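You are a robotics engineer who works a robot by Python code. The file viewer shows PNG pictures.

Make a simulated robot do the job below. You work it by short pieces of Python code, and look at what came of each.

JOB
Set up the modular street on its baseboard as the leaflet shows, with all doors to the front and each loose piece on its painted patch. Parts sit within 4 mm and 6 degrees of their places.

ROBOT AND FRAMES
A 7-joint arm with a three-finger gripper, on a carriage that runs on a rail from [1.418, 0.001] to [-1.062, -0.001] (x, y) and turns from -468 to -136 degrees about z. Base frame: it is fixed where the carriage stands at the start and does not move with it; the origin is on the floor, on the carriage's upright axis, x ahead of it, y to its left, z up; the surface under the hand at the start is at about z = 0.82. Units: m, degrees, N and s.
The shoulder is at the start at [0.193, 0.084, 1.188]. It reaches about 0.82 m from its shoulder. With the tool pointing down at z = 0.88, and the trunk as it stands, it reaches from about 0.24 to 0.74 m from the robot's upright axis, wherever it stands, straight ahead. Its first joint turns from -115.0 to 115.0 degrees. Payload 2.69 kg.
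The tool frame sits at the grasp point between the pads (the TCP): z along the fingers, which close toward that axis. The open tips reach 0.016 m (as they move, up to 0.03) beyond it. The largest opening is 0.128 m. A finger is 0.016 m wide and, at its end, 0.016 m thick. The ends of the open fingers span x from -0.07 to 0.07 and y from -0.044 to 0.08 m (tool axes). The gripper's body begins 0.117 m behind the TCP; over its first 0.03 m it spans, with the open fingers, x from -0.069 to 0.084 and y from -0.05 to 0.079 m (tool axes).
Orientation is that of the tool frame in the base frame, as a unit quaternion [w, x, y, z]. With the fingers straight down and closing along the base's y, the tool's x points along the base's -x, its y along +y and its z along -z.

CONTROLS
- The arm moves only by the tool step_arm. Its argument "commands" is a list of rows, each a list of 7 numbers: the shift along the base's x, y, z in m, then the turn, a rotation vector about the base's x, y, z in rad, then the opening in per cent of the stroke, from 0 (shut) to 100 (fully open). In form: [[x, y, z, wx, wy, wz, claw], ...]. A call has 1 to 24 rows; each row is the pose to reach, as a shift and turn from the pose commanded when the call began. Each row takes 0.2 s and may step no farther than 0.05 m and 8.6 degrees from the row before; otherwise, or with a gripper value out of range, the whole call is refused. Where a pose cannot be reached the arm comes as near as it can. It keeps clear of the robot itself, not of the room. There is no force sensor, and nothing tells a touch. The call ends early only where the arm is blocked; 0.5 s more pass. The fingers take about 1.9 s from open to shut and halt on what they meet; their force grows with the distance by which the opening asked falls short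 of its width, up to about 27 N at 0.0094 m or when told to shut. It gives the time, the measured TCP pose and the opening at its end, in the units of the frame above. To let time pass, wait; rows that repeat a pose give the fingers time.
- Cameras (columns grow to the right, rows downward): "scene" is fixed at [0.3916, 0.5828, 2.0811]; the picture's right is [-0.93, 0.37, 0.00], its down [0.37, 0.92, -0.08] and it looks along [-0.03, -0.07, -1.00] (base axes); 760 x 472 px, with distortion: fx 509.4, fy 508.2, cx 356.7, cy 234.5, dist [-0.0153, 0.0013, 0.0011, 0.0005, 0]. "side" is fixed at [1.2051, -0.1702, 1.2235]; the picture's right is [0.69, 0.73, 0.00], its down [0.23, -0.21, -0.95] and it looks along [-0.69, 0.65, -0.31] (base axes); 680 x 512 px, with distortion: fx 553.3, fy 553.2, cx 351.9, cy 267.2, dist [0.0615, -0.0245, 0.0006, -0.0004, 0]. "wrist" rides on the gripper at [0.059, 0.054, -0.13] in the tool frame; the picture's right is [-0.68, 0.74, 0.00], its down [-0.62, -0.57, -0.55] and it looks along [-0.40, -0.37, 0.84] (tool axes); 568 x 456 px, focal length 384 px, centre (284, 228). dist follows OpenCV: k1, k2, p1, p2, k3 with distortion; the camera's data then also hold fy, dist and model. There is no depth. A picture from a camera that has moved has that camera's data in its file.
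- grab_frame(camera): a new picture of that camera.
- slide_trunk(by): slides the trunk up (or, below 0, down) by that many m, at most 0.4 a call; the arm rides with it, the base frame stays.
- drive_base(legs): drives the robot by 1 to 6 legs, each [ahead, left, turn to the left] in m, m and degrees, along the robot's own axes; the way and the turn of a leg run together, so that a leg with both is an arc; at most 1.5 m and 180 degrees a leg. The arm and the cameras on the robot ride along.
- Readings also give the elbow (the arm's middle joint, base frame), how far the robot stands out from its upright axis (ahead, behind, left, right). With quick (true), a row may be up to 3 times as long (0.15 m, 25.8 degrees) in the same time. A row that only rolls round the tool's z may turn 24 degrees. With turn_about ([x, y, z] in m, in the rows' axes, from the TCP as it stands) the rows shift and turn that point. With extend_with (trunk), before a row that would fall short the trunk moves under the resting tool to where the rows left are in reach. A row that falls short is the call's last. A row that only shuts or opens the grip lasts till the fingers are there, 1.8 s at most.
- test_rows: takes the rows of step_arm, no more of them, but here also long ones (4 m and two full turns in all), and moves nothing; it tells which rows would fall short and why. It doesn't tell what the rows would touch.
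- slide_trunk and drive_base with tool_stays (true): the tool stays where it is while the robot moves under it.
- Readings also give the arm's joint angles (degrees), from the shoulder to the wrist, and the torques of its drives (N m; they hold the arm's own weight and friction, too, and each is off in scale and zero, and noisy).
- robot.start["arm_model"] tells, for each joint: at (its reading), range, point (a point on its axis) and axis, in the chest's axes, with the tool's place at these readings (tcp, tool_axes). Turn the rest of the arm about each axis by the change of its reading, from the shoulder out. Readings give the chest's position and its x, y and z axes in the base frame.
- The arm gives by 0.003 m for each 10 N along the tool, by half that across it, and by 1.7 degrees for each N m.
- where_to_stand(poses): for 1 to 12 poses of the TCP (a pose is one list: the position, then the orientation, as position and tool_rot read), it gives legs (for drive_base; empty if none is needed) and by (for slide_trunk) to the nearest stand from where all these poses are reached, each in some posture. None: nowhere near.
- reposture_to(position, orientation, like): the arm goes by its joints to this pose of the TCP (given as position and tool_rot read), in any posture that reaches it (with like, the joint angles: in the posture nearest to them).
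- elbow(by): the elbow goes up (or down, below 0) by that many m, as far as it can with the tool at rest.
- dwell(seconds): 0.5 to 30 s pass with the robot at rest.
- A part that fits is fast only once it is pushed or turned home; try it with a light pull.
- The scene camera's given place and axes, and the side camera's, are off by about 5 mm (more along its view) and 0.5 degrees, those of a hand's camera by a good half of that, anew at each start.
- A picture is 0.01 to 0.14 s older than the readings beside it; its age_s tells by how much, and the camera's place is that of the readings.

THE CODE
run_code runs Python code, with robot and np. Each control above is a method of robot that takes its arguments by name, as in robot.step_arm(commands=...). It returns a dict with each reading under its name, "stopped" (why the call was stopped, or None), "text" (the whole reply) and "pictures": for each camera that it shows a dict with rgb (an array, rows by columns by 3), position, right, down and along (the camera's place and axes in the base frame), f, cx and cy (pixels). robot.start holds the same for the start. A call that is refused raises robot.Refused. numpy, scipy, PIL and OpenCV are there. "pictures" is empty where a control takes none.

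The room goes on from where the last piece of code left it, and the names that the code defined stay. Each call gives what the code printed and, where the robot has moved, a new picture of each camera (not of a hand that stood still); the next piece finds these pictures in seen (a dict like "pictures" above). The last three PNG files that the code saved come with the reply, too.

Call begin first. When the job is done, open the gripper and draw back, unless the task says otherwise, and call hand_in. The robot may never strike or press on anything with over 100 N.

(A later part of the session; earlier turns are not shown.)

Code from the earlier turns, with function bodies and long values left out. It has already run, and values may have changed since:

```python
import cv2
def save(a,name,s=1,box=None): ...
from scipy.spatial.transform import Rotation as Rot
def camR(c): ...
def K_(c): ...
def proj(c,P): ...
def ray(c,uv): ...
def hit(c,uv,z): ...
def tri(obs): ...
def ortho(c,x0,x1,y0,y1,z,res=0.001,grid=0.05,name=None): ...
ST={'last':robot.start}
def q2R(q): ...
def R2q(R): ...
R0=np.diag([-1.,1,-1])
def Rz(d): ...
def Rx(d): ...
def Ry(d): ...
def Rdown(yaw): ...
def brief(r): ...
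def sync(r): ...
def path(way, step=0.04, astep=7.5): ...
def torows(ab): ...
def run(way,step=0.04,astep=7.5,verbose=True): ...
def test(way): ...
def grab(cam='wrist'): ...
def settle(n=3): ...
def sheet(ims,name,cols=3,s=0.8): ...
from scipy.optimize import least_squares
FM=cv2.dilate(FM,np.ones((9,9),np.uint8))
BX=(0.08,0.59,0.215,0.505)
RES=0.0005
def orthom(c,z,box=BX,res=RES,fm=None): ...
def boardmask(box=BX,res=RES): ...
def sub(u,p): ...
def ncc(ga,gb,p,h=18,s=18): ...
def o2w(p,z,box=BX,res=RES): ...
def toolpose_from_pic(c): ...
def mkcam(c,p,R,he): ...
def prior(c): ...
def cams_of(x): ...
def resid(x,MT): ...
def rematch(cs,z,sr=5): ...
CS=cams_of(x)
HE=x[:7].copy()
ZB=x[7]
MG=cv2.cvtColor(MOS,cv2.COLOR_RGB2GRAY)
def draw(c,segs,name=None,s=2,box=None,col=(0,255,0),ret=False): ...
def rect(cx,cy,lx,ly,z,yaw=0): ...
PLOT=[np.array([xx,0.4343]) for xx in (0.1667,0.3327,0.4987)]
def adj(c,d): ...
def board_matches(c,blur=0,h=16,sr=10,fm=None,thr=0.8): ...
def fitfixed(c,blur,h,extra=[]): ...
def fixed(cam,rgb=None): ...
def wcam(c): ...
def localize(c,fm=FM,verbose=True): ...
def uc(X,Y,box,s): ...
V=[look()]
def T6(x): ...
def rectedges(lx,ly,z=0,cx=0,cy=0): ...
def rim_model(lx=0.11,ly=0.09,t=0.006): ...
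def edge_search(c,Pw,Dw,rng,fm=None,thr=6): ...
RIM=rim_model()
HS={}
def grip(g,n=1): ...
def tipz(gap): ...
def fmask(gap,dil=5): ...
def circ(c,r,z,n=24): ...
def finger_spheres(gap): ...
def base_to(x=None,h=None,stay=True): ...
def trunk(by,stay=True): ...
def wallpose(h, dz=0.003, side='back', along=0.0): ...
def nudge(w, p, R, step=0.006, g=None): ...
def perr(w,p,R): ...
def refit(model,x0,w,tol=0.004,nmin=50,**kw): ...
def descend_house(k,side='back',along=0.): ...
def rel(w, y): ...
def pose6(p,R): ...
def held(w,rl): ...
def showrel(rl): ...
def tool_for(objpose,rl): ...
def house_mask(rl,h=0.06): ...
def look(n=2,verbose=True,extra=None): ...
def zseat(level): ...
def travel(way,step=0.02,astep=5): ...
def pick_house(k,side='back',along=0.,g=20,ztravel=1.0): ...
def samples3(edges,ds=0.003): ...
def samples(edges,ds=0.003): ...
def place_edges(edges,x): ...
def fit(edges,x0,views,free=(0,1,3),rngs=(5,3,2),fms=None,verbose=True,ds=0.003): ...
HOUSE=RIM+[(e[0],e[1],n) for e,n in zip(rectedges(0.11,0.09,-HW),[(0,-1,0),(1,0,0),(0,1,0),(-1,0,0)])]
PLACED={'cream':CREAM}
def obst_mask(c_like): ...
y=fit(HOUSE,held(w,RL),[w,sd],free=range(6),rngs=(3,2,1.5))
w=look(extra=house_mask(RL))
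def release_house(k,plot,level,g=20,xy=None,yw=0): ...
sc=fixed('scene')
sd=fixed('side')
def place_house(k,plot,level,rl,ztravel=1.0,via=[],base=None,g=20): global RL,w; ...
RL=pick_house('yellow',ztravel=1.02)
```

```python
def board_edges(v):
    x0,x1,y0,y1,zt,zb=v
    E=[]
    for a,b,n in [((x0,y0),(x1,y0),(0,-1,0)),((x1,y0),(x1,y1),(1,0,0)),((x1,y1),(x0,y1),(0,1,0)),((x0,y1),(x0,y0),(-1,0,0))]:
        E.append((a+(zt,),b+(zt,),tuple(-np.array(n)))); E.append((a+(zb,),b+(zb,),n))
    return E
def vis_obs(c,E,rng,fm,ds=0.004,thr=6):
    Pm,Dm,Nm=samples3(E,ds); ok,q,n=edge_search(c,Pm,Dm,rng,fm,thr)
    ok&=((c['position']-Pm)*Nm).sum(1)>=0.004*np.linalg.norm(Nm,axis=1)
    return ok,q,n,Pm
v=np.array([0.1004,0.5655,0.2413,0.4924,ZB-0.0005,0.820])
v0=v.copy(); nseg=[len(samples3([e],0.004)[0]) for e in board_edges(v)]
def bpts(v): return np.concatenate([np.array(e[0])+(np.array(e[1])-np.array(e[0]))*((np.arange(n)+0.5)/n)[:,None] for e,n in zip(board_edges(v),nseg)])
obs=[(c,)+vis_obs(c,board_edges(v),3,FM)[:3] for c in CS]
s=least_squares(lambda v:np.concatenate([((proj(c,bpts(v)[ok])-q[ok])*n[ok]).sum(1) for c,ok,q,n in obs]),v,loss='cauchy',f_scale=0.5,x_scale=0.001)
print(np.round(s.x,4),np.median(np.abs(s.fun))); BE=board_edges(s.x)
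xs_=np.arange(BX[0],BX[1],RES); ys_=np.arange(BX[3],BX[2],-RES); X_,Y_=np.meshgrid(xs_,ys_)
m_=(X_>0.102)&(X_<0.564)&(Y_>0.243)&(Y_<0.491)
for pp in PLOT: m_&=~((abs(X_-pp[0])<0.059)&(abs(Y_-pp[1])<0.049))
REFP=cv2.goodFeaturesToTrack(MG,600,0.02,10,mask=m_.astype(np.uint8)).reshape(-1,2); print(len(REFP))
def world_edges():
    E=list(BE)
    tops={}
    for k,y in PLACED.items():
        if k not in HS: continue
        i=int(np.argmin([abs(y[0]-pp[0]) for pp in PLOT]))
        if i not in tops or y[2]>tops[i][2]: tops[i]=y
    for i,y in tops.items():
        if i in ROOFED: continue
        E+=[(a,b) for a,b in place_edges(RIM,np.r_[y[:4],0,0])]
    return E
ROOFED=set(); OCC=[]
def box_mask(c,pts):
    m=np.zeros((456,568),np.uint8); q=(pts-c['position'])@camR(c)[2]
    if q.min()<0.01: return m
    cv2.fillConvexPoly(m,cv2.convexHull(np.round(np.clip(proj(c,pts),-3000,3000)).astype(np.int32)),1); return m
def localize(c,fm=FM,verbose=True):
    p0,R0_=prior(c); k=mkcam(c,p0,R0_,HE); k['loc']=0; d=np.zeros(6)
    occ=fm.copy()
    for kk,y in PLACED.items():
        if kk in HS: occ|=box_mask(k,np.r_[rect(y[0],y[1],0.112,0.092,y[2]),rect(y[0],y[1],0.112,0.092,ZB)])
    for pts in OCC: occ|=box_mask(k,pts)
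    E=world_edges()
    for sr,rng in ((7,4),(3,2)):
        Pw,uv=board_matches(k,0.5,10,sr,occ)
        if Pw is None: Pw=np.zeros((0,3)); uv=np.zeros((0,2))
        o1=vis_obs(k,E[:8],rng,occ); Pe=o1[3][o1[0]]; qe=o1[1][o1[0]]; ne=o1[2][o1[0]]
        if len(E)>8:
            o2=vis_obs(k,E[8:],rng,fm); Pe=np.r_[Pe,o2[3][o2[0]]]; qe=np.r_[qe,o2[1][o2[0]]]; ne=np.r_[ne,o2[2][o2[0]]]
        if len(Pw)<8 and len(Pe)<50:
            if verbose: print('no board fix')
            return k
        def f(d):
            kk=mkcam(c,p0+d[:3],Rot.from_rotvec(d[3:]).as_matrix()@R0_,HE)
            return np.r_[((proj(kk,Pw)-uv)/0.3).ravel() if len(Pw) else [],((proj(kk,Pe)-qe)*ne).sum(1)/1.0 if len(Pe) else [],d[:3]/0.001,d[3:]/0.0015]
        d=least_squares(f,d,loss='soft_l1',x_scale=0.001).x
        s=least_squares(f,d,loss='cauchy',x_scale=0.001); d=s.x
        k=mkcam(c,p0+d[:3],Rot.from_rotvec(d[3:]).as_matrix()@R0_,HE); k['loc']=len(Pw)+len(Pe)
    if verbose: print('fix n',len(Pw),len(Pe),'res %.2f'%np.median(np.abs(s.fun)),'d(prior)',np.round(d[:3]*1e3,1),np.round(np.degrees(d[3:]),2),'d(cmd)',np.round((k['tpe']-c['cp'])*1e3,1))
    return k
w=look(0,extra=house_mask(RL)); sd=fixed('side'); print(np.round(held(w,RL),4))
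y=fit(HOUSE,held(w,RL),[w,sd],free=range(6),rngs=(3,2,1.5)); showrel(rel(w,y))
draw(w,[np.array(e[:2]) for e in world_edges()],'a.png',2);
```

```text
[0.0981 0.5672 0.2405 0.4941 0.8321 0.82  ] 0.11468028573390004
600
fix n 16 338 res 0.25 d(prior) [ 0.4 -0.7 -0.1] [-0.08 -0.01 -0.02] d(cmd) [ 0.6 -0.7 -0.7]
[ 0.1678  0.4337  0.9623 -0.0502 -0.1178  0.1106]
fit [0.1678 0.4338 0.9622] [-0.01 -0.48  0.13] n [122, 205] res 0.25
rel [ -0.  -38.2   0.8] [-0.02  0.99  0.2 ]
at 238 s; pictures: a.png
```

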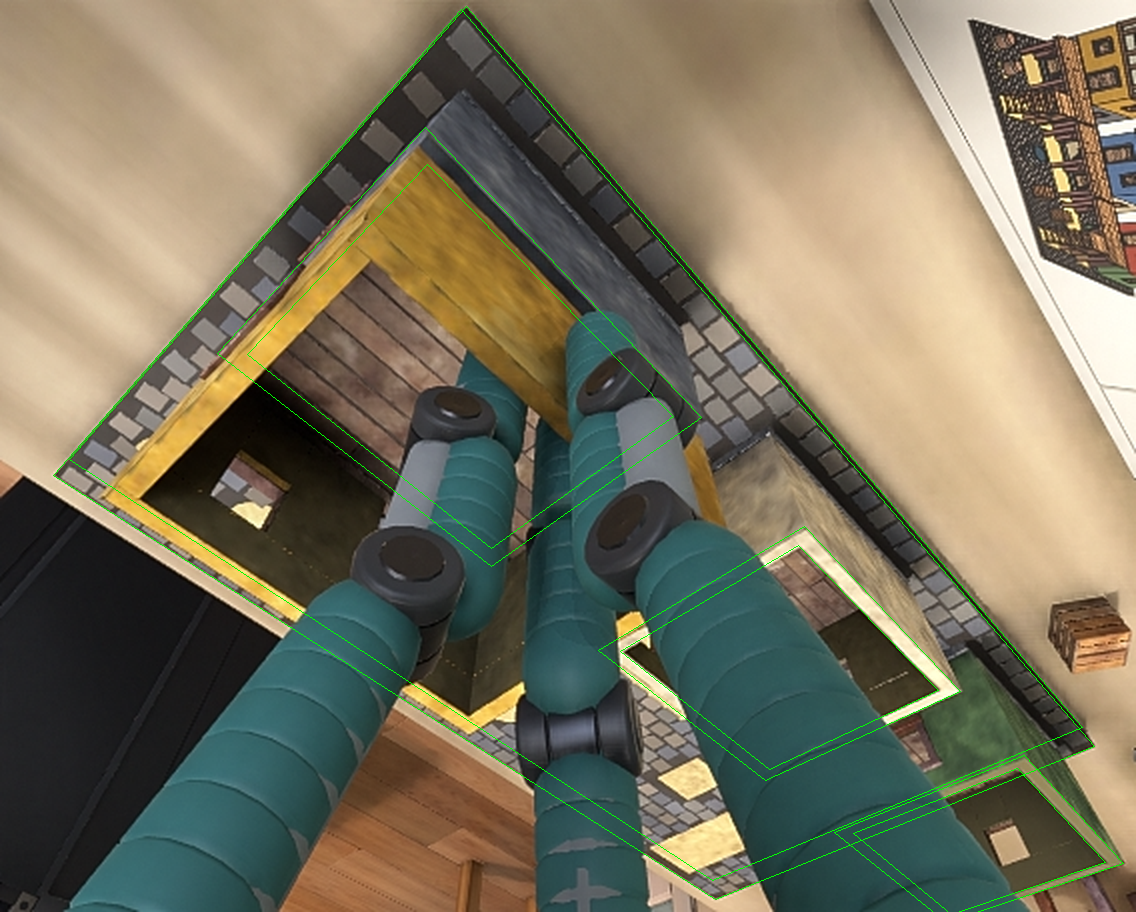

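```python
def finish_house(k,plot,level,rl,xy,yw,g=20,first=False):
    global RL,w
    zs=zseat(level)
    for i in range(5):
        p,R=tool_for(np.r_[xy,zs+0.008,yw,0,0],rl)
        if i==0 and first: nudge(w,p,R,0.005)
        else: nudge(w,w['tpe']+0.7*(p-w['tpe']),R,0.005)
        w=look(extra=house_mask(rl),verbose=False); e=perr(w,p,R); print(' hover',w['loc'],e)
        if not w['loc']: raise RuntimeError('no fix')
        if np.abs(e[0][:2]).max()<0.7 and np.abs(e[1]).max()<0.4: break
    d=p-w['tpe']
    run([(ST['p']+[0.5*d[0],0.5*d[1],d[2]-0.0075],None,None,0.002)],verbose=False)
    w=look(extra=house_mask(rl),verbose=False); h=held(w,rl); print(' down',np.round(h,4),'seat',round(zs,4))
    if h[2]-zs>0.0018:
        run([(ST['p']+[0,0,-0.002],None,None,0.002)],verbose=False)
        w=look(extra=house_mask(rl),verbose=False); h=held(w,rl); print(' down',np.round(h,4),'seat',round(zs,4))
    if h[2]-zs>0.003: raise RuntimeError('not seated')
    return release_house(k,plot,level,g,xy,yw)
def place_house(k,plot,level,rl,ztravel=1.0,via=[],base=None,g=20):
    global RL,w
    xy=PLOT[plot] if base is None else (base[:2]*0.7+PLOT[plot]*0.3); yw=0 if base is None else base[3]*0.7
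    zs=zseat(level)
    p,R=tool_for(np.r_[xy,zs,yw,0,0],rl)
    travel(list(via)+[(np.r_[p[:2],ztravel],R)])
    run([(p+[0,0,0.03],R,None,0.01)],verbose=False)
    w=look(extra=house_mask(rl)); sd=fixed('side')
    y=fit(HOUSE,held(w,rl),[w,sd] if w['loc'] else [w],free=range(6),rngs=(3,2,1.5)); RL=rl=rel(w,y); showrel(rl)
    return finish_house(k,plot,level,rl,xy,yw,g,True)
RL=rel(w,y); b=PLACED['grey']
finish_house('yellow',0,1,RL,b[:2],b[3]*0.7)
travel([((0.05,0.5,1.05),Rdown(0))])
RL=pick_house('blue',ztravel=1.05)
```

```text
hover 382 (array([ 0.9, -0.2,  0.1]), array([-0.07, -0.09, -0.07]))
 hover 379 (array([0.1, 0.1, 0. ]), array([-0.01, -0.06, -0.04]))
 down [ 0.1667  0.4345  0.9555  0.2785 -0.0928  0.1369] seat 0.9537
fit [0.1667 0.4331 0.9534] [-0.12 -0.32 -1.44] n [115, 188] res 0.32
placed yellow off [-0.  -1.2 -0.3] [-0.12 -0.32 -1.44]
t 247.1 p [0.0504, 0.4992, 1.0503] yaw 0.1 z [ 0.006 -0.002 -1.   ] gap 0.0252 q [-62.8, 60.9, 25.5, 98.4, -18.4, 65.9, 73.9] base [0.2028, -0.0005, 89.9] 
t 249.8 p [-0.142, 0.5896, 1.0486] yaw -2.7 z [ 0.002  0.004 -1.   ] gap 0.0252 q [-50.3, 22.9, 51.4, 49.5, -28.6, 94.6, 91.7] base [0.2028, -0.0005, 89.9] 
fix n 8 16 res 0.69 d(prior) [ 0.2  0.7 -0.1] [0.01 0.   0.03] d(cmd) [ 0.8 -0.8 -1.2]
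fit [-0.1439  0.5541  0.8826] [-2.74  0.    0.  ] n [122] res 0.31
no board fix
fit [-0.145   0.5537  0.8826] [-2.78  0.    0.  ] n [124] res 0.38
err (array([ 0.4,  0.9, -0.2]), array([-0.09, -0.29,  0.01]))
no board fix
fit [-0.1446  0.5522  0.8826] [-2.69  0.    0.  ] n [112] res 0.30
err (array([-1.1,  1.6,  0.7]), array([ 0.06,  0.1 , -0.06]))
no board fix
fit [-0.1442  0.5529  0.8826] [-2.69  0.    0.  ] n [111] res 0.30
err (array([ 0.7, -1.7,  0.3]), array([ 0.02,  0.05, -0.05]))
gap 0.0128
fit [-0.1444  0.5513  0.8833] [-2.95  0.56  0.24] n [108] res 0.28
rel [  0.8 -37.9   2.4] [-0.21  0.54  0.19]
fit [-0.1475  0.5526  1.0479] [-2.78  0.81  0.28] n [106] res 0.44
rel [  0.8 -37.7   2.1] [-0.22  1.02  0.12]
gap 0.0128
at 264 s; pictures: scene, wrist, side, a.png
```

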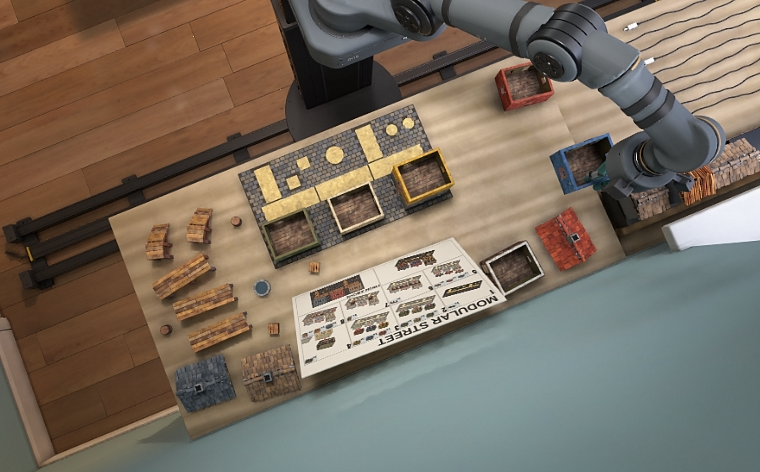

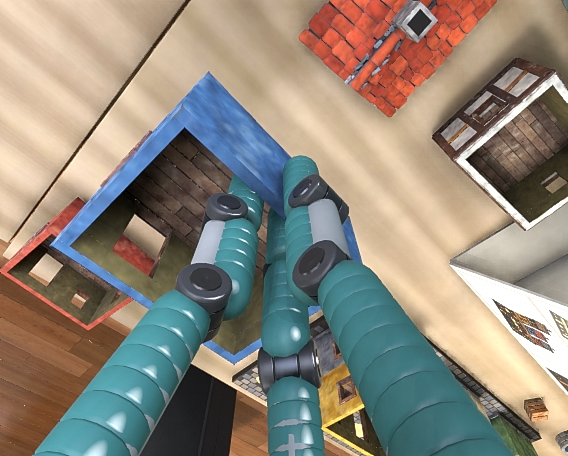

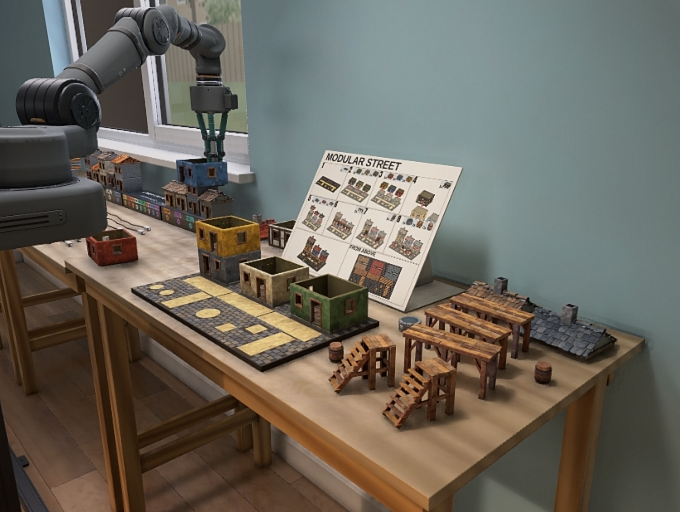

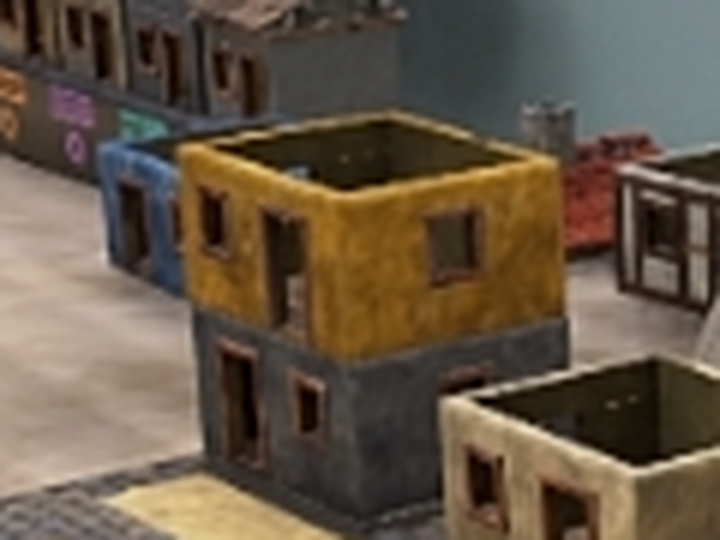

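```python
def recheck(keys):
    sc=fixed('scene'); sd=fixed('side')
    for k in keys:
        print(k,end=' '); y=fit(RIM,np.r_[PLACED[k][:4]],[sc,sd],free=range(6)); PLACED[k]=fit(RIM,y[:4],[sc,sd],free=(0,1,2,3),verbose=False)
recheck(['yellow'])
place_house('blue',1,1,RL,ztravel=1.055,via=[((0.0,0.49,1.055),Rdown(0))],base=PLACED['cream'])
travel([((0.30,0.47,1.06),Rdown(0)),((0.0,0.44,1.06),Rdown(-5))])
recheck(['blue'])
```

```text
yellow fit [0.1661 0.4326 0.9535] [ 0.16 -0.85 -1.71] n [241, 193] res 0.26
t 269.9 p [0.3346, 0.4715, 1.0556] yaw -0.0 z [ 0.006 -0.016 -1.   ] gap 0.0128 q [-36.7, 74.5, 24.9, 97.8, -19.5, 67.9, 33.9] base [0.2028, -0.0005, 89.9] 
fix n 76 191 res 0.25 d(prior) [0.1 0.5 0.5] [-0.03 -0.05 -0.01] d(cmd) [ 0.1 -1.2 -0.7]
fit [0.3328 0.4324 0.9831] [ 0.05  0.62 -0.19] n [118, 160] res 0.27
rel [  0.8 -38.    2. ] [-0.08  1.61  0.17]
 hover 258 (array([-0.2,  0.5, -0.1]), array([0.14, 0.1 , 0.13]))
 down [0.3327 0.4348 0.9562 0.0249 0.0866 0.1706] seat 0.9537
 down [0.3327 0.4348 0.9561 0.0154 0.2206 0.1563] seat 0.9537
fit [0.3328 0.4336 0.9534] [-0.08 -0.4  -0.64] n [124, 140] res 0.27
placed blue off [ 0.1 -0.7 -0.3] [-0.08 -0.4  -0.64]
t 284.7 p [0.0019, 0.4397, 1.0586] yaw -4.5 z [ 0.002  0.002 -1.   ] gap 0.0249 q [-71.3, 62.3, 18.0, 108.0, -17.3, 63.1, 86.6] base [0.2028, -0.0005, 89.9] 
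blue fit [0.3326 0.4333 0.9535] [ 0.05 -1.11 -0.69] n [243, 141] res 0.23
at 285 s; pictures: scene, wrist, side, a.png
```

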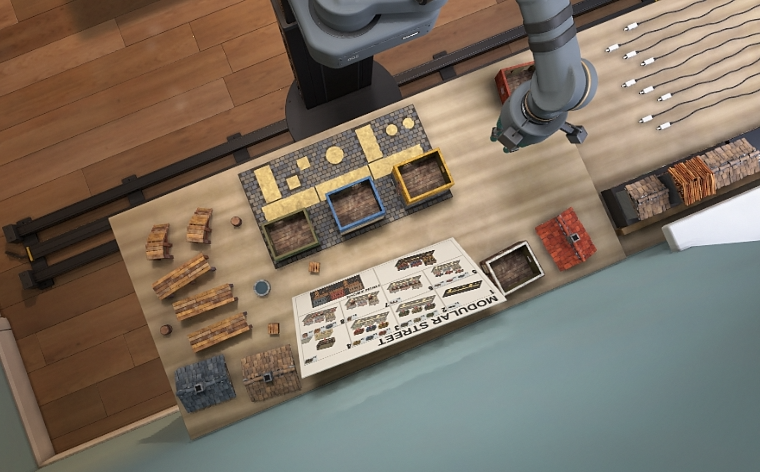

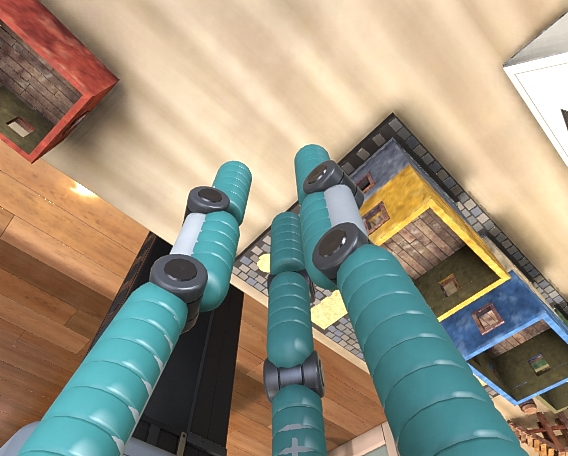

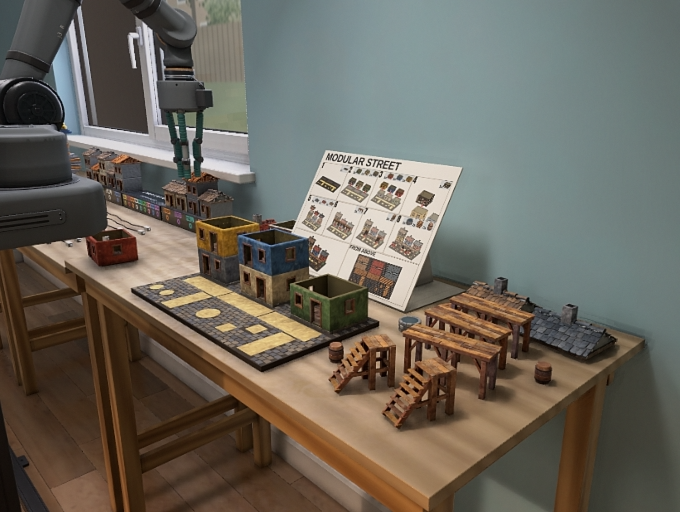

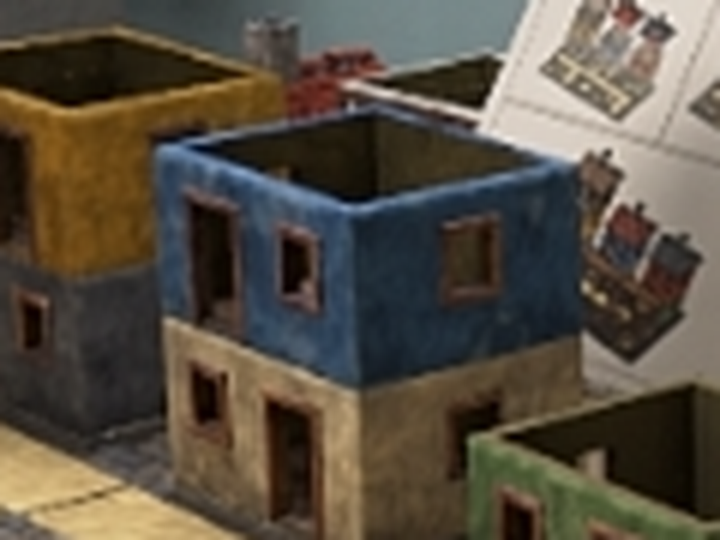

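```python
def refit_held(w,rl,views,tilt=0.45):
    e=pose6(rl[0],R0@rl[1]); rl0=(rl[0],R0.T@T6(np.r_[0,0,0,e[3],tilt,0.1])[1])
    y=fit(HOUSE,held(w,rl0),views,free=(0,1,2,3),rngs=(3,2,1.5)); return rel(w,y)
def place_house(k,plot,level,rl,ztravel=1.0,via=[],base=None,g=20):
    global RL,w
    xy=PLOT[plot] if base is None else (base[:2]*0.5+PLOT[plot]*0.5); yw=0 if base is None else base[3]*0.6
    zs=zseat(level)
    p,R=tool_for(np.r_[xy,zs,yw,0,0],rl)
    travel(list(via)+[(np.r_[p[:2],ztravel],R)])
    run([(p+[0,0,0.03],R,None,0.01)],verbose=False)
    w=look(extra=house_mask(rl)); sd=fixed('side')
    RL=rl=refit_held(w,rl,[w,sd] if w['loc'] else [w]); showrel(rl)
    return finish_house(k,plot,level,rl,xy,yw,g,True)
RL=pick_house('red',ztravel=1.055)
place_house('red',2,1,RL,ztravel=1.055,via=[((0.0,0.47,1.055),Rdown(0))],base=PLACED['green'])
travel([((0.45,0.47,1.06),Rdown(0)),((0.05,0.50,1.06),Rdown(30))])
recheck(['yellow','blue','red'])
```

```text
t 287.2 p [-0.1642, 0.3442, 1.0535] yaw -7.1 z [ 0.  0. -1.] gap 0.0249 q [-90.9, 54.9, 22.3, 102.6, -17.6, 64.6, 115.4] base [0.2028, -0.0005, 89.9] 
fix n 159 20 res 0.18 d(prior) [1.  0.7 0.3] [0.01 0.02 0.14] d(cmd) [ 0.  -0.1 -1.9]
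fit [-0.168   0.3068  0.8816] [-7.5  0.   0. ] n [128] res 0.30
fix n 90 11 res 0.19 d(prior) [ 1.1  1.1 -0.3] [-0.01  0.1   0.14] d(cmd) [ 1.1 -0.8 -1.8]
fit [-0.1679  0.3067  0.8816] [-7.5  0.   0. ] n [127] res 0.31
err (array([ 1. , -0.6,  0.1]), array([-0.04,  0.15, -0.07]))
fix n 65 21 res 0.18 d(prior) [1.  1.2 0.3] [ 0.05  0.05 -0.01] d(cmd) [ 0.8  0.  -0.3]
fit [-0.1682  0.3065  0.8816] [-7.38  0.    0.  ] n [122] res 0.48
err (array([0.1, 1. , 1.5]), array([ 0.08, -0.29, -0.27]))
fix n 45 18 res 0.22 d(prior) [0.5 0.9 0.7] [-0.01 -0.01 -0.03] d(cmd) [ 0.4 -0.1 -1. ]
fit [-0.1682  0.306   0.8816] [-7.41  0.    0.  ] n [109] res 0.31
err (array([-0.5,  0.5, -0.7]), array([ 0.05, -0.31, -0.19]))
gap 0.0127
fit [-0.1683  0.3063  0.8839] [-7.71  1.54  0.29] n [106] res 0.28
rel [ -0.  -38.1  -0.2] [-0.11  1.36  0.1 ]
fit [-0.1681  0.3058  1.0534] [-7.59  1.83 -0.06] n [104] res 0.29
rel [ -0.2 -38.3   0.1] [ 0.03  1.61 -0.22]
gap 0.0127
t 309.8 p [0.4987, 0.473, 1.0551] yaw -0.3 z [ 0.002 -0.024 -1.   ] gap 0.0127 q [-10.8, 61.8, 35.1, 79.6, -23.3, 78.2, 17.6] base [0.2028, -0.0005, 89.9] 
fix n 100 86 res 0.32 d(prior) [ 0.9 -0.4 -0.3] [0.07 0.37 0.02] d(cmd) [ 0.6 -1.2 -1.1]
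fit [0.4988 0.4327 0.983 ] [-0.2  -1.07  0.55] n [88, 202] res 0.26
rel [ -0.1 -38.6  -0.3] [0.12 0.45 0.1 ]
 hover 157 (array([-0.4,  0.5,  1.4]), array([-0.01, -0.19,  0.16]))
 down [ 0.4978  0.4337  0.9559 -0.206   0.0534  0.0062] seat 0.9537
 down [ 0.4979  0.4337  0.9558 -0.2046  0.1299  0.0559] seat 0.9537
fit [0.4982 0.4338 0.9534] [-0.64 -0.2  -0.16] n [120, 178] res 0.26
placed red off [-0.5 -0.5 -0.3] [-0.64 -0.2  -0.16]
t 326.7 p [0.0496, 0.4999, 1.059] yaw 29.9 z [ 0.002  0.001 -1.   ] gap 0.0252 q [-60.0, 57.5, 23.3, 99.5, -18.4, 67.1, 44.2] base [0.2028, -0.0005, 89.9] 
yellow fit [0.1661 0.4326 0.9536] [ 0.26 -1.4  -1.73] n [240, 188] res 0.25
blue fit [0.3326 0.4333 0.9535] [-0.01 -1.06 -0.68] n [242, 141] res 0.23
red fit [0.4981 0.4334 0.9536] [-0.63 -0.73 -0.18] n [238, 163] res 0.22
at 327 s; pictures: scene, wrist, side, a.png
```

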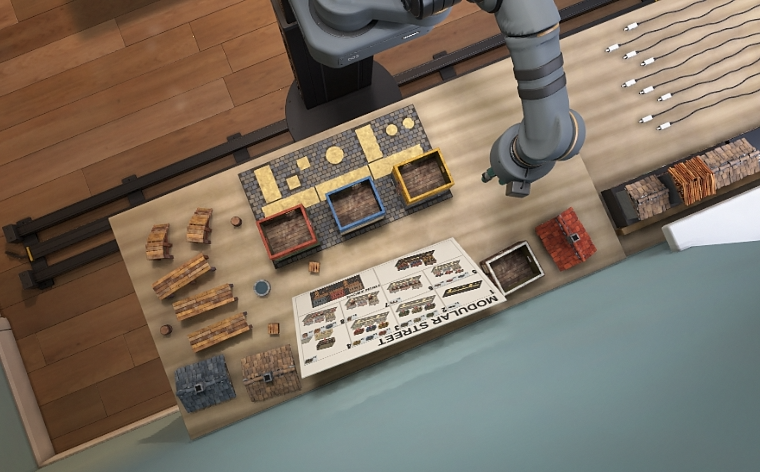

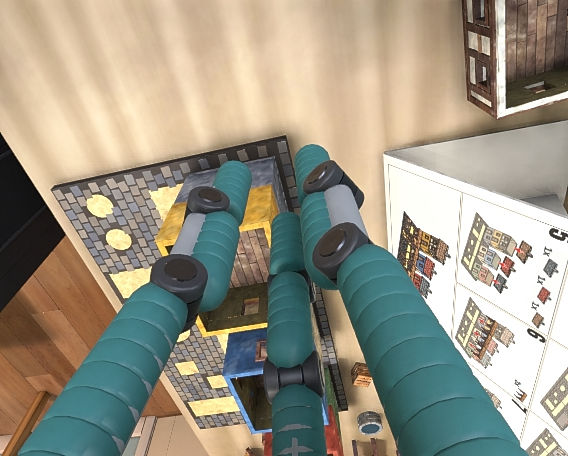

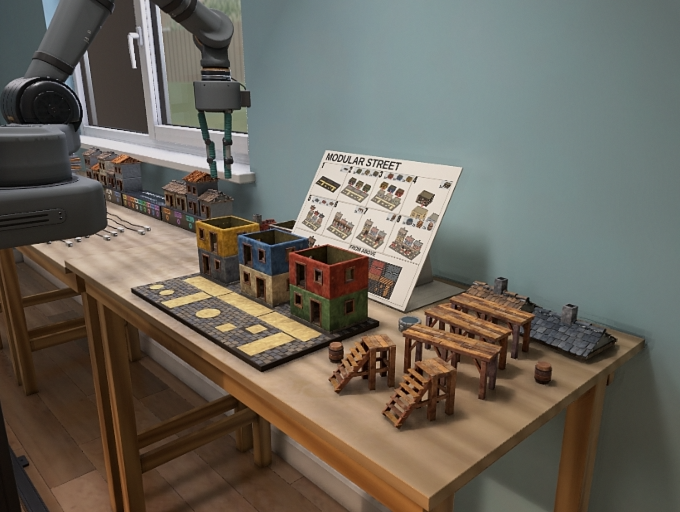

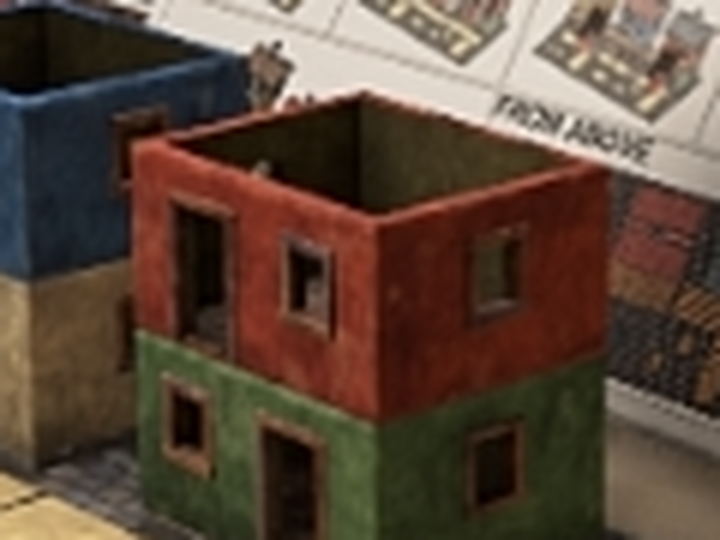

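```python
trunk(0.10); base_to(-0.08)
Rv=Ry(-35)@Rdown(42.7)
test([((-0.02,0.44,1.02),Rv),((-0.02,0.44,0.94),Rv)])
travel([((-0.02,0.46,1.02),Rv,100)]); run([((-0.02,0.44,0.94),Rv,100,0.01)])
w=look(); y=fit(RIM,PLACED['yellow'][:4],[w,fixed('scene')],free=range(6))
uu=proj(w,[0.112,0.434,0.895]).astype(int); bb=(uu[0]-110,uu[1]-120,uu[0]+110,uu[1]+120)
save(np.rot90(draw(w,[],None,4,bb),2),'a.png')
run([((-0.02,0.46,1.02),Rv,100,0.012)])
travel([((0.0,0.52,1.02),Rdown(100)),((0.02,0.60,0.96),Rdown(132.7))])
w=look(); y=fit(RIM,HS['timber'],[w]); V.append(w)
save(np.rot90(draw(w,[],None,2.5,(100,80,500,330)),2),'b.png')
```

```text
t 328.7 p [0.0497, 0.5, 1.0586] yaw 29.8 z [-0.001  0.002 -1.   ] gap 0.0252 q [-65.6, 64.4, 36.0, 104.0, -12.0, 46.4, 49.0] base [0.2028, -0.0005, 89.9] 
[-0.903, 0.087]
t 335.2 p [0.048, 0.4999, 1.0598] yaw 29.9 z [-0.001  0.002 -1.   ] gap 0.0252 q [-35.4, 71.0, 37.4, 100.9, -12.5, 48.5, 11.6] base [-0.0865, 0.0001, 89.9] 
every row is in reach
t 337.2 p [-0.0213, 0.4593, 1.0219] yaw 37.1 z [ 0.574 -0.001 -0.819] gap 0.1281 q [-78.3, 87.1, 49.0, 105.0, -75.7, 45.5, 82.4] base [-0.0866, 0.0001, 89.9] 
t 339.3 p [-0.0224, 0.44, 0.9395] yaw 37.2 z [ 0.574 -0.    -0.819] gap 0.1281 q [-85.3, 94.4, 62.9, 100.3, -85.8, 41.6, 97.3] base [-0.0866, 0.0001, 89.9] 
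fix n 154 494 res 0.32 d(prior) [0.9 0.8 0.8] [ 0.06  0.03 -0.03] d(cmd) [-1.2  0.3  0.7]
fit [0.1663 0.4327 0.954 ] [-0.32  0.9   0.62] n [153, 235] res 0.23
t 341.8 p [-0.0198, 0.4588, 1.0189] yaw 37.2 z [ 0.572  0.001 -0.82 ] gap 0.1281 q [-78.5, 87.4, 49.2, 105.3, -76.0, 45.2, 82.9] base [-0.0866, 0.0001, 89.9] 
t 346.9 p [0.0192, 0.5993, 0.9593] yaw 133.1 z [ 0.001 -0.007 -1.   ] gap 0.1281 q [-1.0, 16.5, 54.0, 96.2, -9.3, 34.9, -67.2] base [-0.0866, 0.0001, 89.9] 
no board fix
fit [0.0427 0.7094 0.8814] [4.81 0.   0.  ] n [217] res 0.48
at 347 s; pictures: scene, wrist, side, a.png, b.png
```

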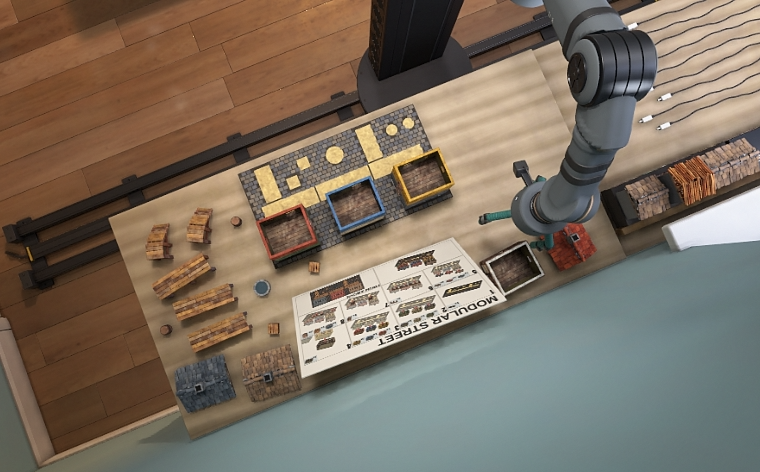

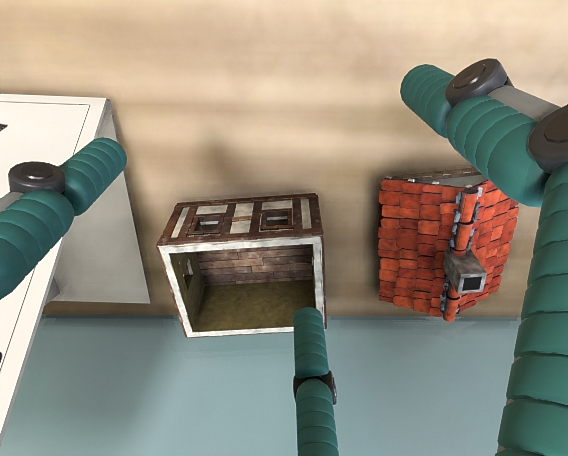

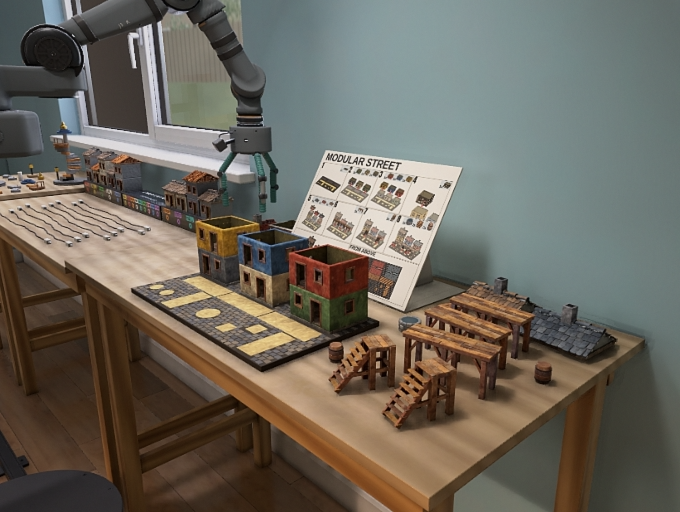

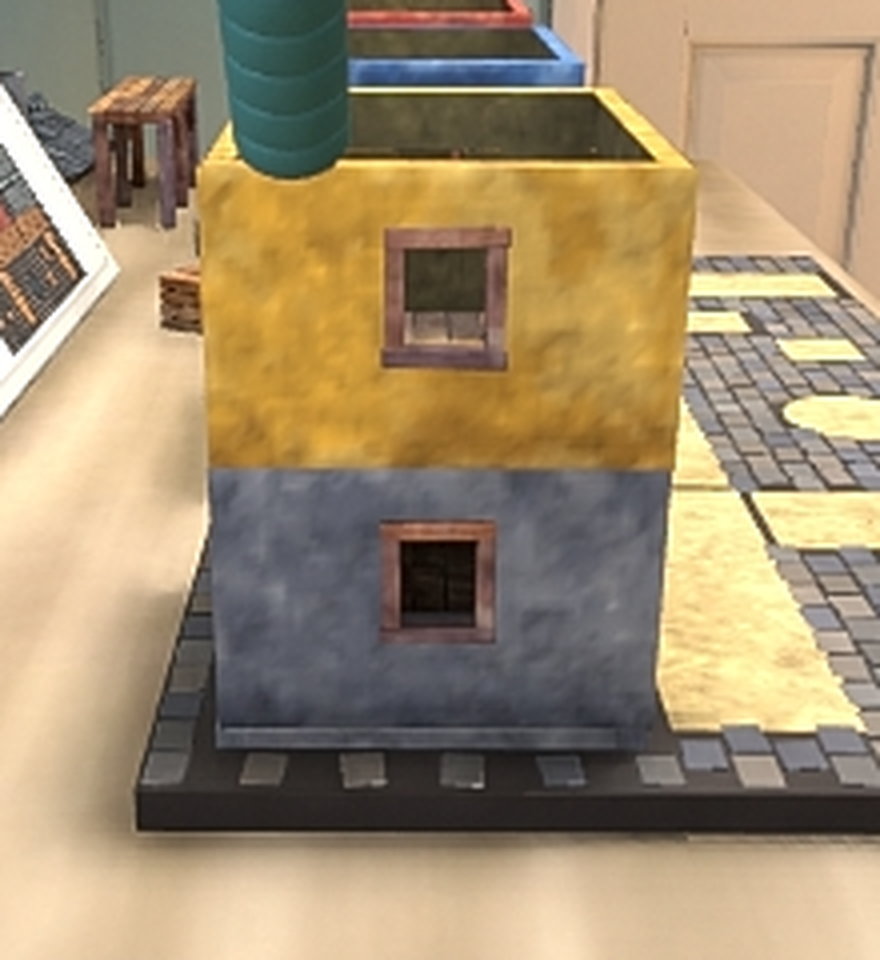

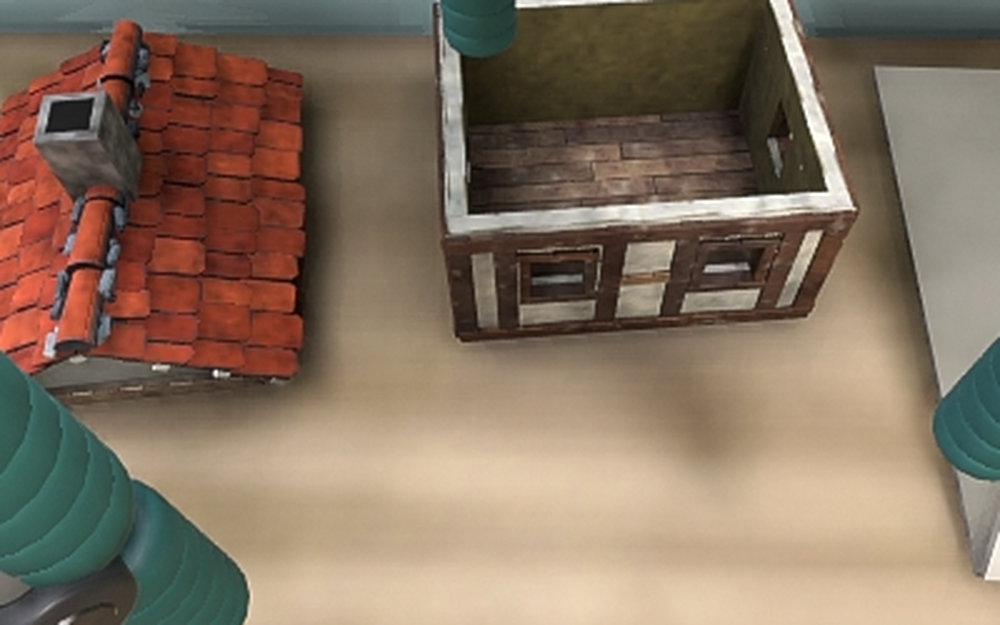

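```python
p,R=wallpose(HS['timber'],side='front')
test([(p+[0,0,0.1],R),(p,R),(p+[0,0,0.17],R),((0.03,0.5,1.06),Rdown(180)),((0.1667,0.396,1.06),Rdown(180)),((0.1667,0.396,1.01),Rdown(180))])
travel([((0.02,0.60,1.0),Rdown(150),22)])
RL=pick_house('timber',side='front',g=22,ztravel=1.0)
```

```text
every row is in reach
t 348.7 p [0.0209, 0.6002, 0.9999] yaw 150.1 z [ 0.004 -0.001 -1.   ] gap 0.0449 q [1.8, 12.7, 47.4, 98.0, -10.6, 40.1, -84.7] base [-0.0866, 0.0001, 89.9] 
t 350.6 p [0.0446, 0.6712, 0.9993] yaw -174.8 z [ 0.002 -0.006 -1.   ] gap 0.0281 q [10.1, 2.3, 59.5, 69.4, -16.3, 60.0, -123.6] base [-0.0866, 0.0001, 89.9] 
no board fix
fit [0.0425 0.7091 0.8814] [5.08 0.   0.  ] n [135] res 0.25
no board fix
fit [0.0424 0.7081 0.8814] [5.23 0.   0.  ] n [130] res 0.23
err (array([ 0.5,  1.2, -1.1]), array([-0.09, -0.05,  0.1 ]))
no board fix
fit [0.0423 0.7086 0.8814] [5. 0. 0.] n [135] res 0.25
err (array([-0.7, -0.1,  0.8]), array([-0.06, -0.04,  0.36]))
no board fix
fit [0.0428 0.7092 0.8814] [4.97 0.   0.  ] n [118] res 0.25
err (array([ 0.5, -0.4,  0.2]), array([ 0.03,  0.01, -0.15]))
gap 0.0131
fit [0.0426 0.7093 0.8837] [ 4.81 -0.05  0.02] n [112] res 0.25
rel [ -0.6 -38.2   1.4] [179.94  -0.18  -0.32]
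fit [0.0425 0.7079 0.9975] [4.82 0.18 0.01] n [111] res 0.25
rel [ -0.6 -38.4   1.8] [179.94   0.04  -0.36]
gap 0.0131
at 363 s; pictures: scene, wrist, side
```

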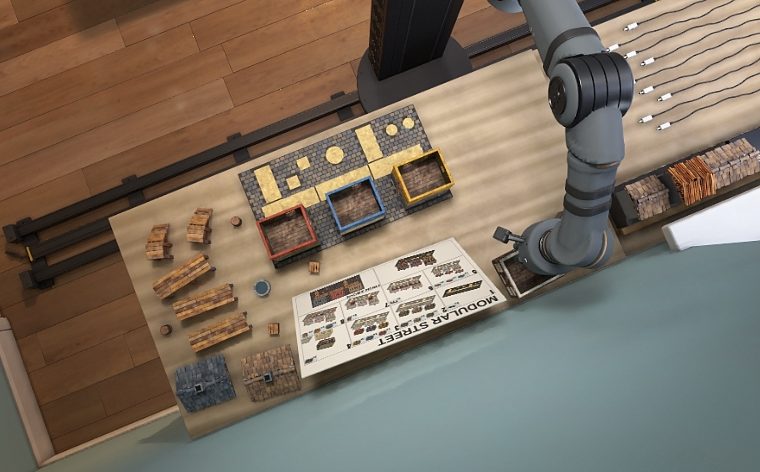

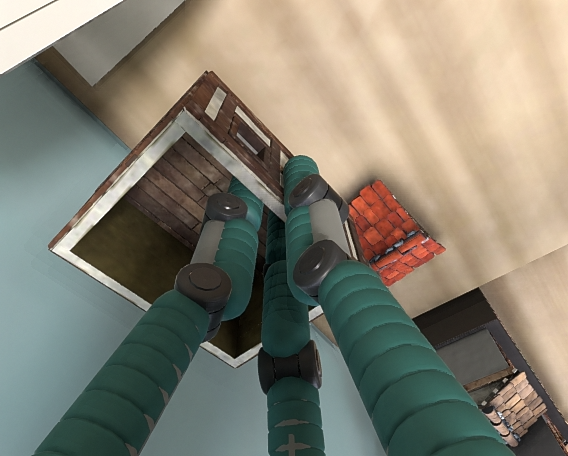

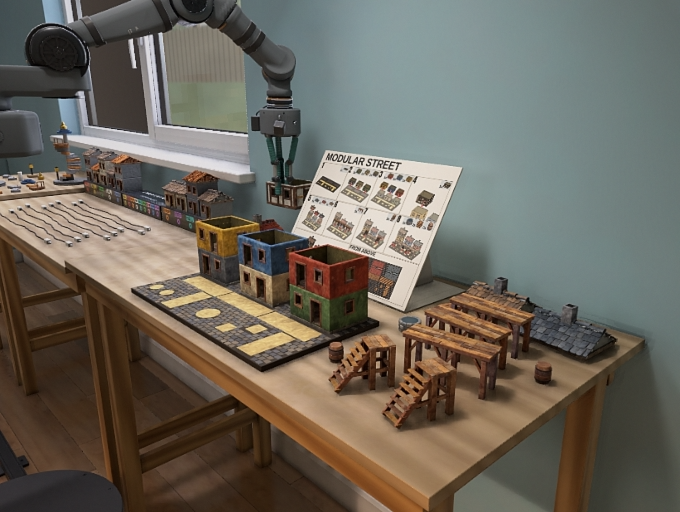

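```python
b=PLACED['yellow']; xy=b[:2]*0.5+PLOT[0]*0.5; yw=0; zs=zseat(2)
p,R=tool_for(np.r_[xy,zs,yw,0,0],RL)
travel([((0.03,0.60,1.02),None),((0.02,0.48,1.065),R),(np.r_[p[:2],1.065],R)])
run([(p+[0,0,0.02],R,None,0.008)],verbose=False)
w=look(extra=house_mask(RL)); sd=fixed('side'); sc=fixed('scene')
print(np.round(held(w,RL),4))
y=fit(RIM,held(w,RL),[w],free=(0,1,3),rngs=(3,2,1.5))
y=fit(RIM,held(w,RL),[w,sd],free=(0,1,2,3),rngs=(3,2,1.5))
draw(w,[np.array(e[:2]) for e in world_edges()]+[(e,(255,0,255)) for e in place_edges(RIM,held(w,RL))],'a.png',2)
u=proj(sd,y[:3]).astype(int); draw(sd,[],'b.png',6,(u[0]-60,u[1]-25,u[0]+60,u[1]+85));
```

```text
t 367.7 p [0.1656, 0.3958, 1.0623] yaw 179.8 z [-0.002  0.    -1.   ] gap 0.0131 q [28.2, 13.8, 20.6, 133.9, -7.2, 29.6, -139.7] base [-0.0866, 0.0001, 89.9] 
fix n 112 108 res 0.26 d(prior) [-0.8 -0.3  0.2] [ 0.31 -0.27 -0.07] d(cmd) [-3.1 -0.  -0.9]
[ 0.1636  0.4334  1.031  -0.2437  0.3466 -0.478 ]
fit [0.1636 0.4334 1.031 ] [-0.25  0.35 -0.48] n [111] res 0.25
fit [0.1637 0.4332 1.0318] [-0.25  0.35 -0.48] n [107, 125] res 0.23
at 369 s; pictures: scene, wrist, side, a.png, b.png
```

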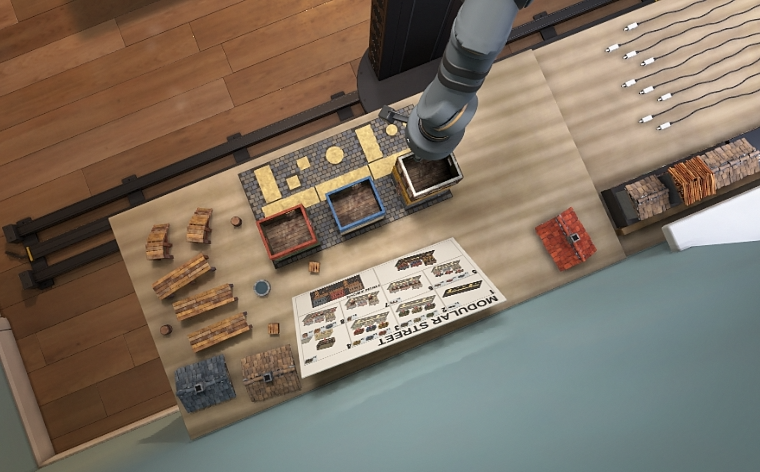

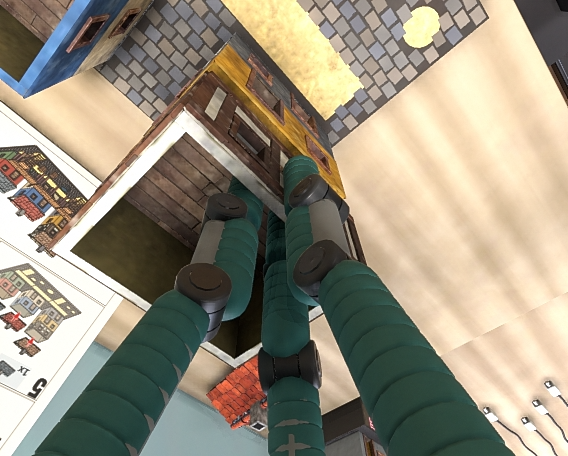

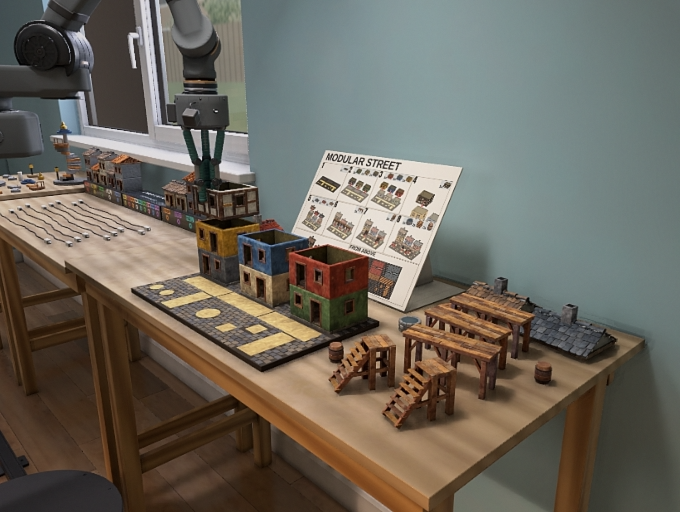

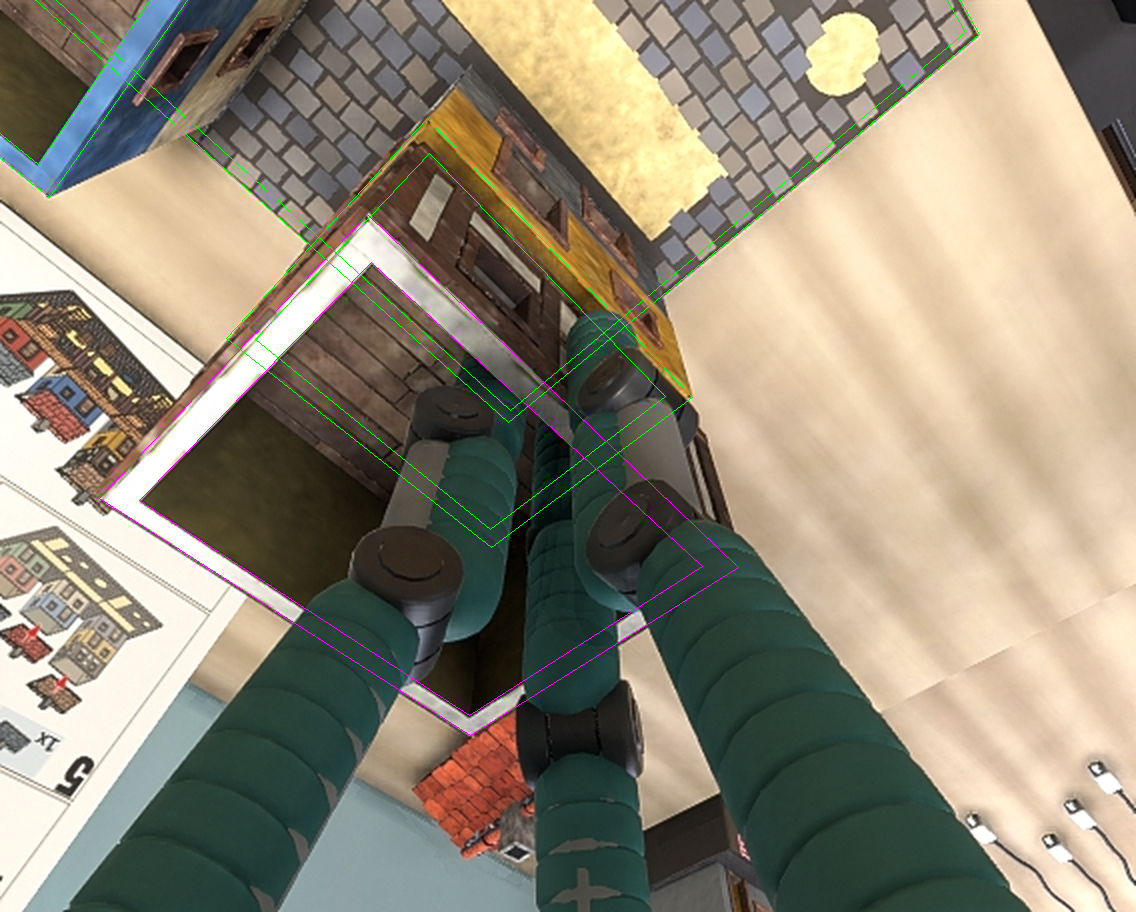

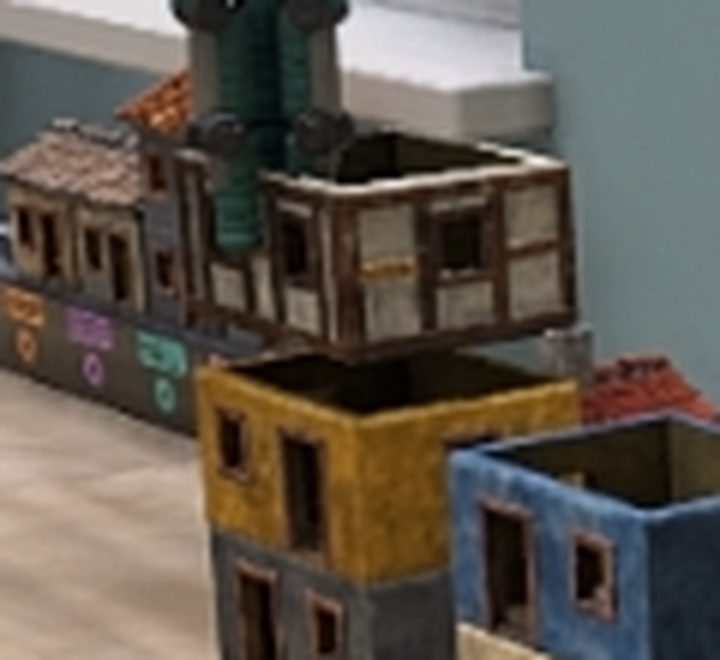

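```python
finish_house('timber',0,2,RL,xy,0.0,22,True)
travel([((0.0,0.52,1.12),Rdown(150),100),((-0.06,0.58,1.02),Rdown(132.7),100)])
recheck(['timber'])
w=look(); V.append(w)
```

```text
hover 190 (array([0.8, 0.9, 0.2]), array([-0.34,  0.12,  0.33]))
 hover 190 (array([ 0.4, -0.1,  0.1]), array([-0.04,  0.01,  0.01]))
 down [ 0.1668  0.4334  1.0118  0.0104 -0.1119  0.0133] seat 1.0117
fit [0.1675 0.4311 1.0117] [ 0.12 -0.84 -1.37] n [136, 182] res 0.27
placed timber off [ 0.8 -3.2 -0. ] [ 0.12 -0.84 -1.37]
t 381.8 p [-0.0622, 0.5795, 1.0182] yaw 132.7 z [ 0.001  0.002 -1.   ] gap 0.1278 q [-5.9, 11.9, 40.6, 107.5, -9.6, 37.0, -58.2] base [-0.0866, 0.0001, 89.9] 
timber fit [0.1674 0.4322 1.0112] [ 0.28 -0.21 -1.95] n [230, 181] res 0.24
no board fix
at 382 s; pictures: scene, wrist, side, a.png
```

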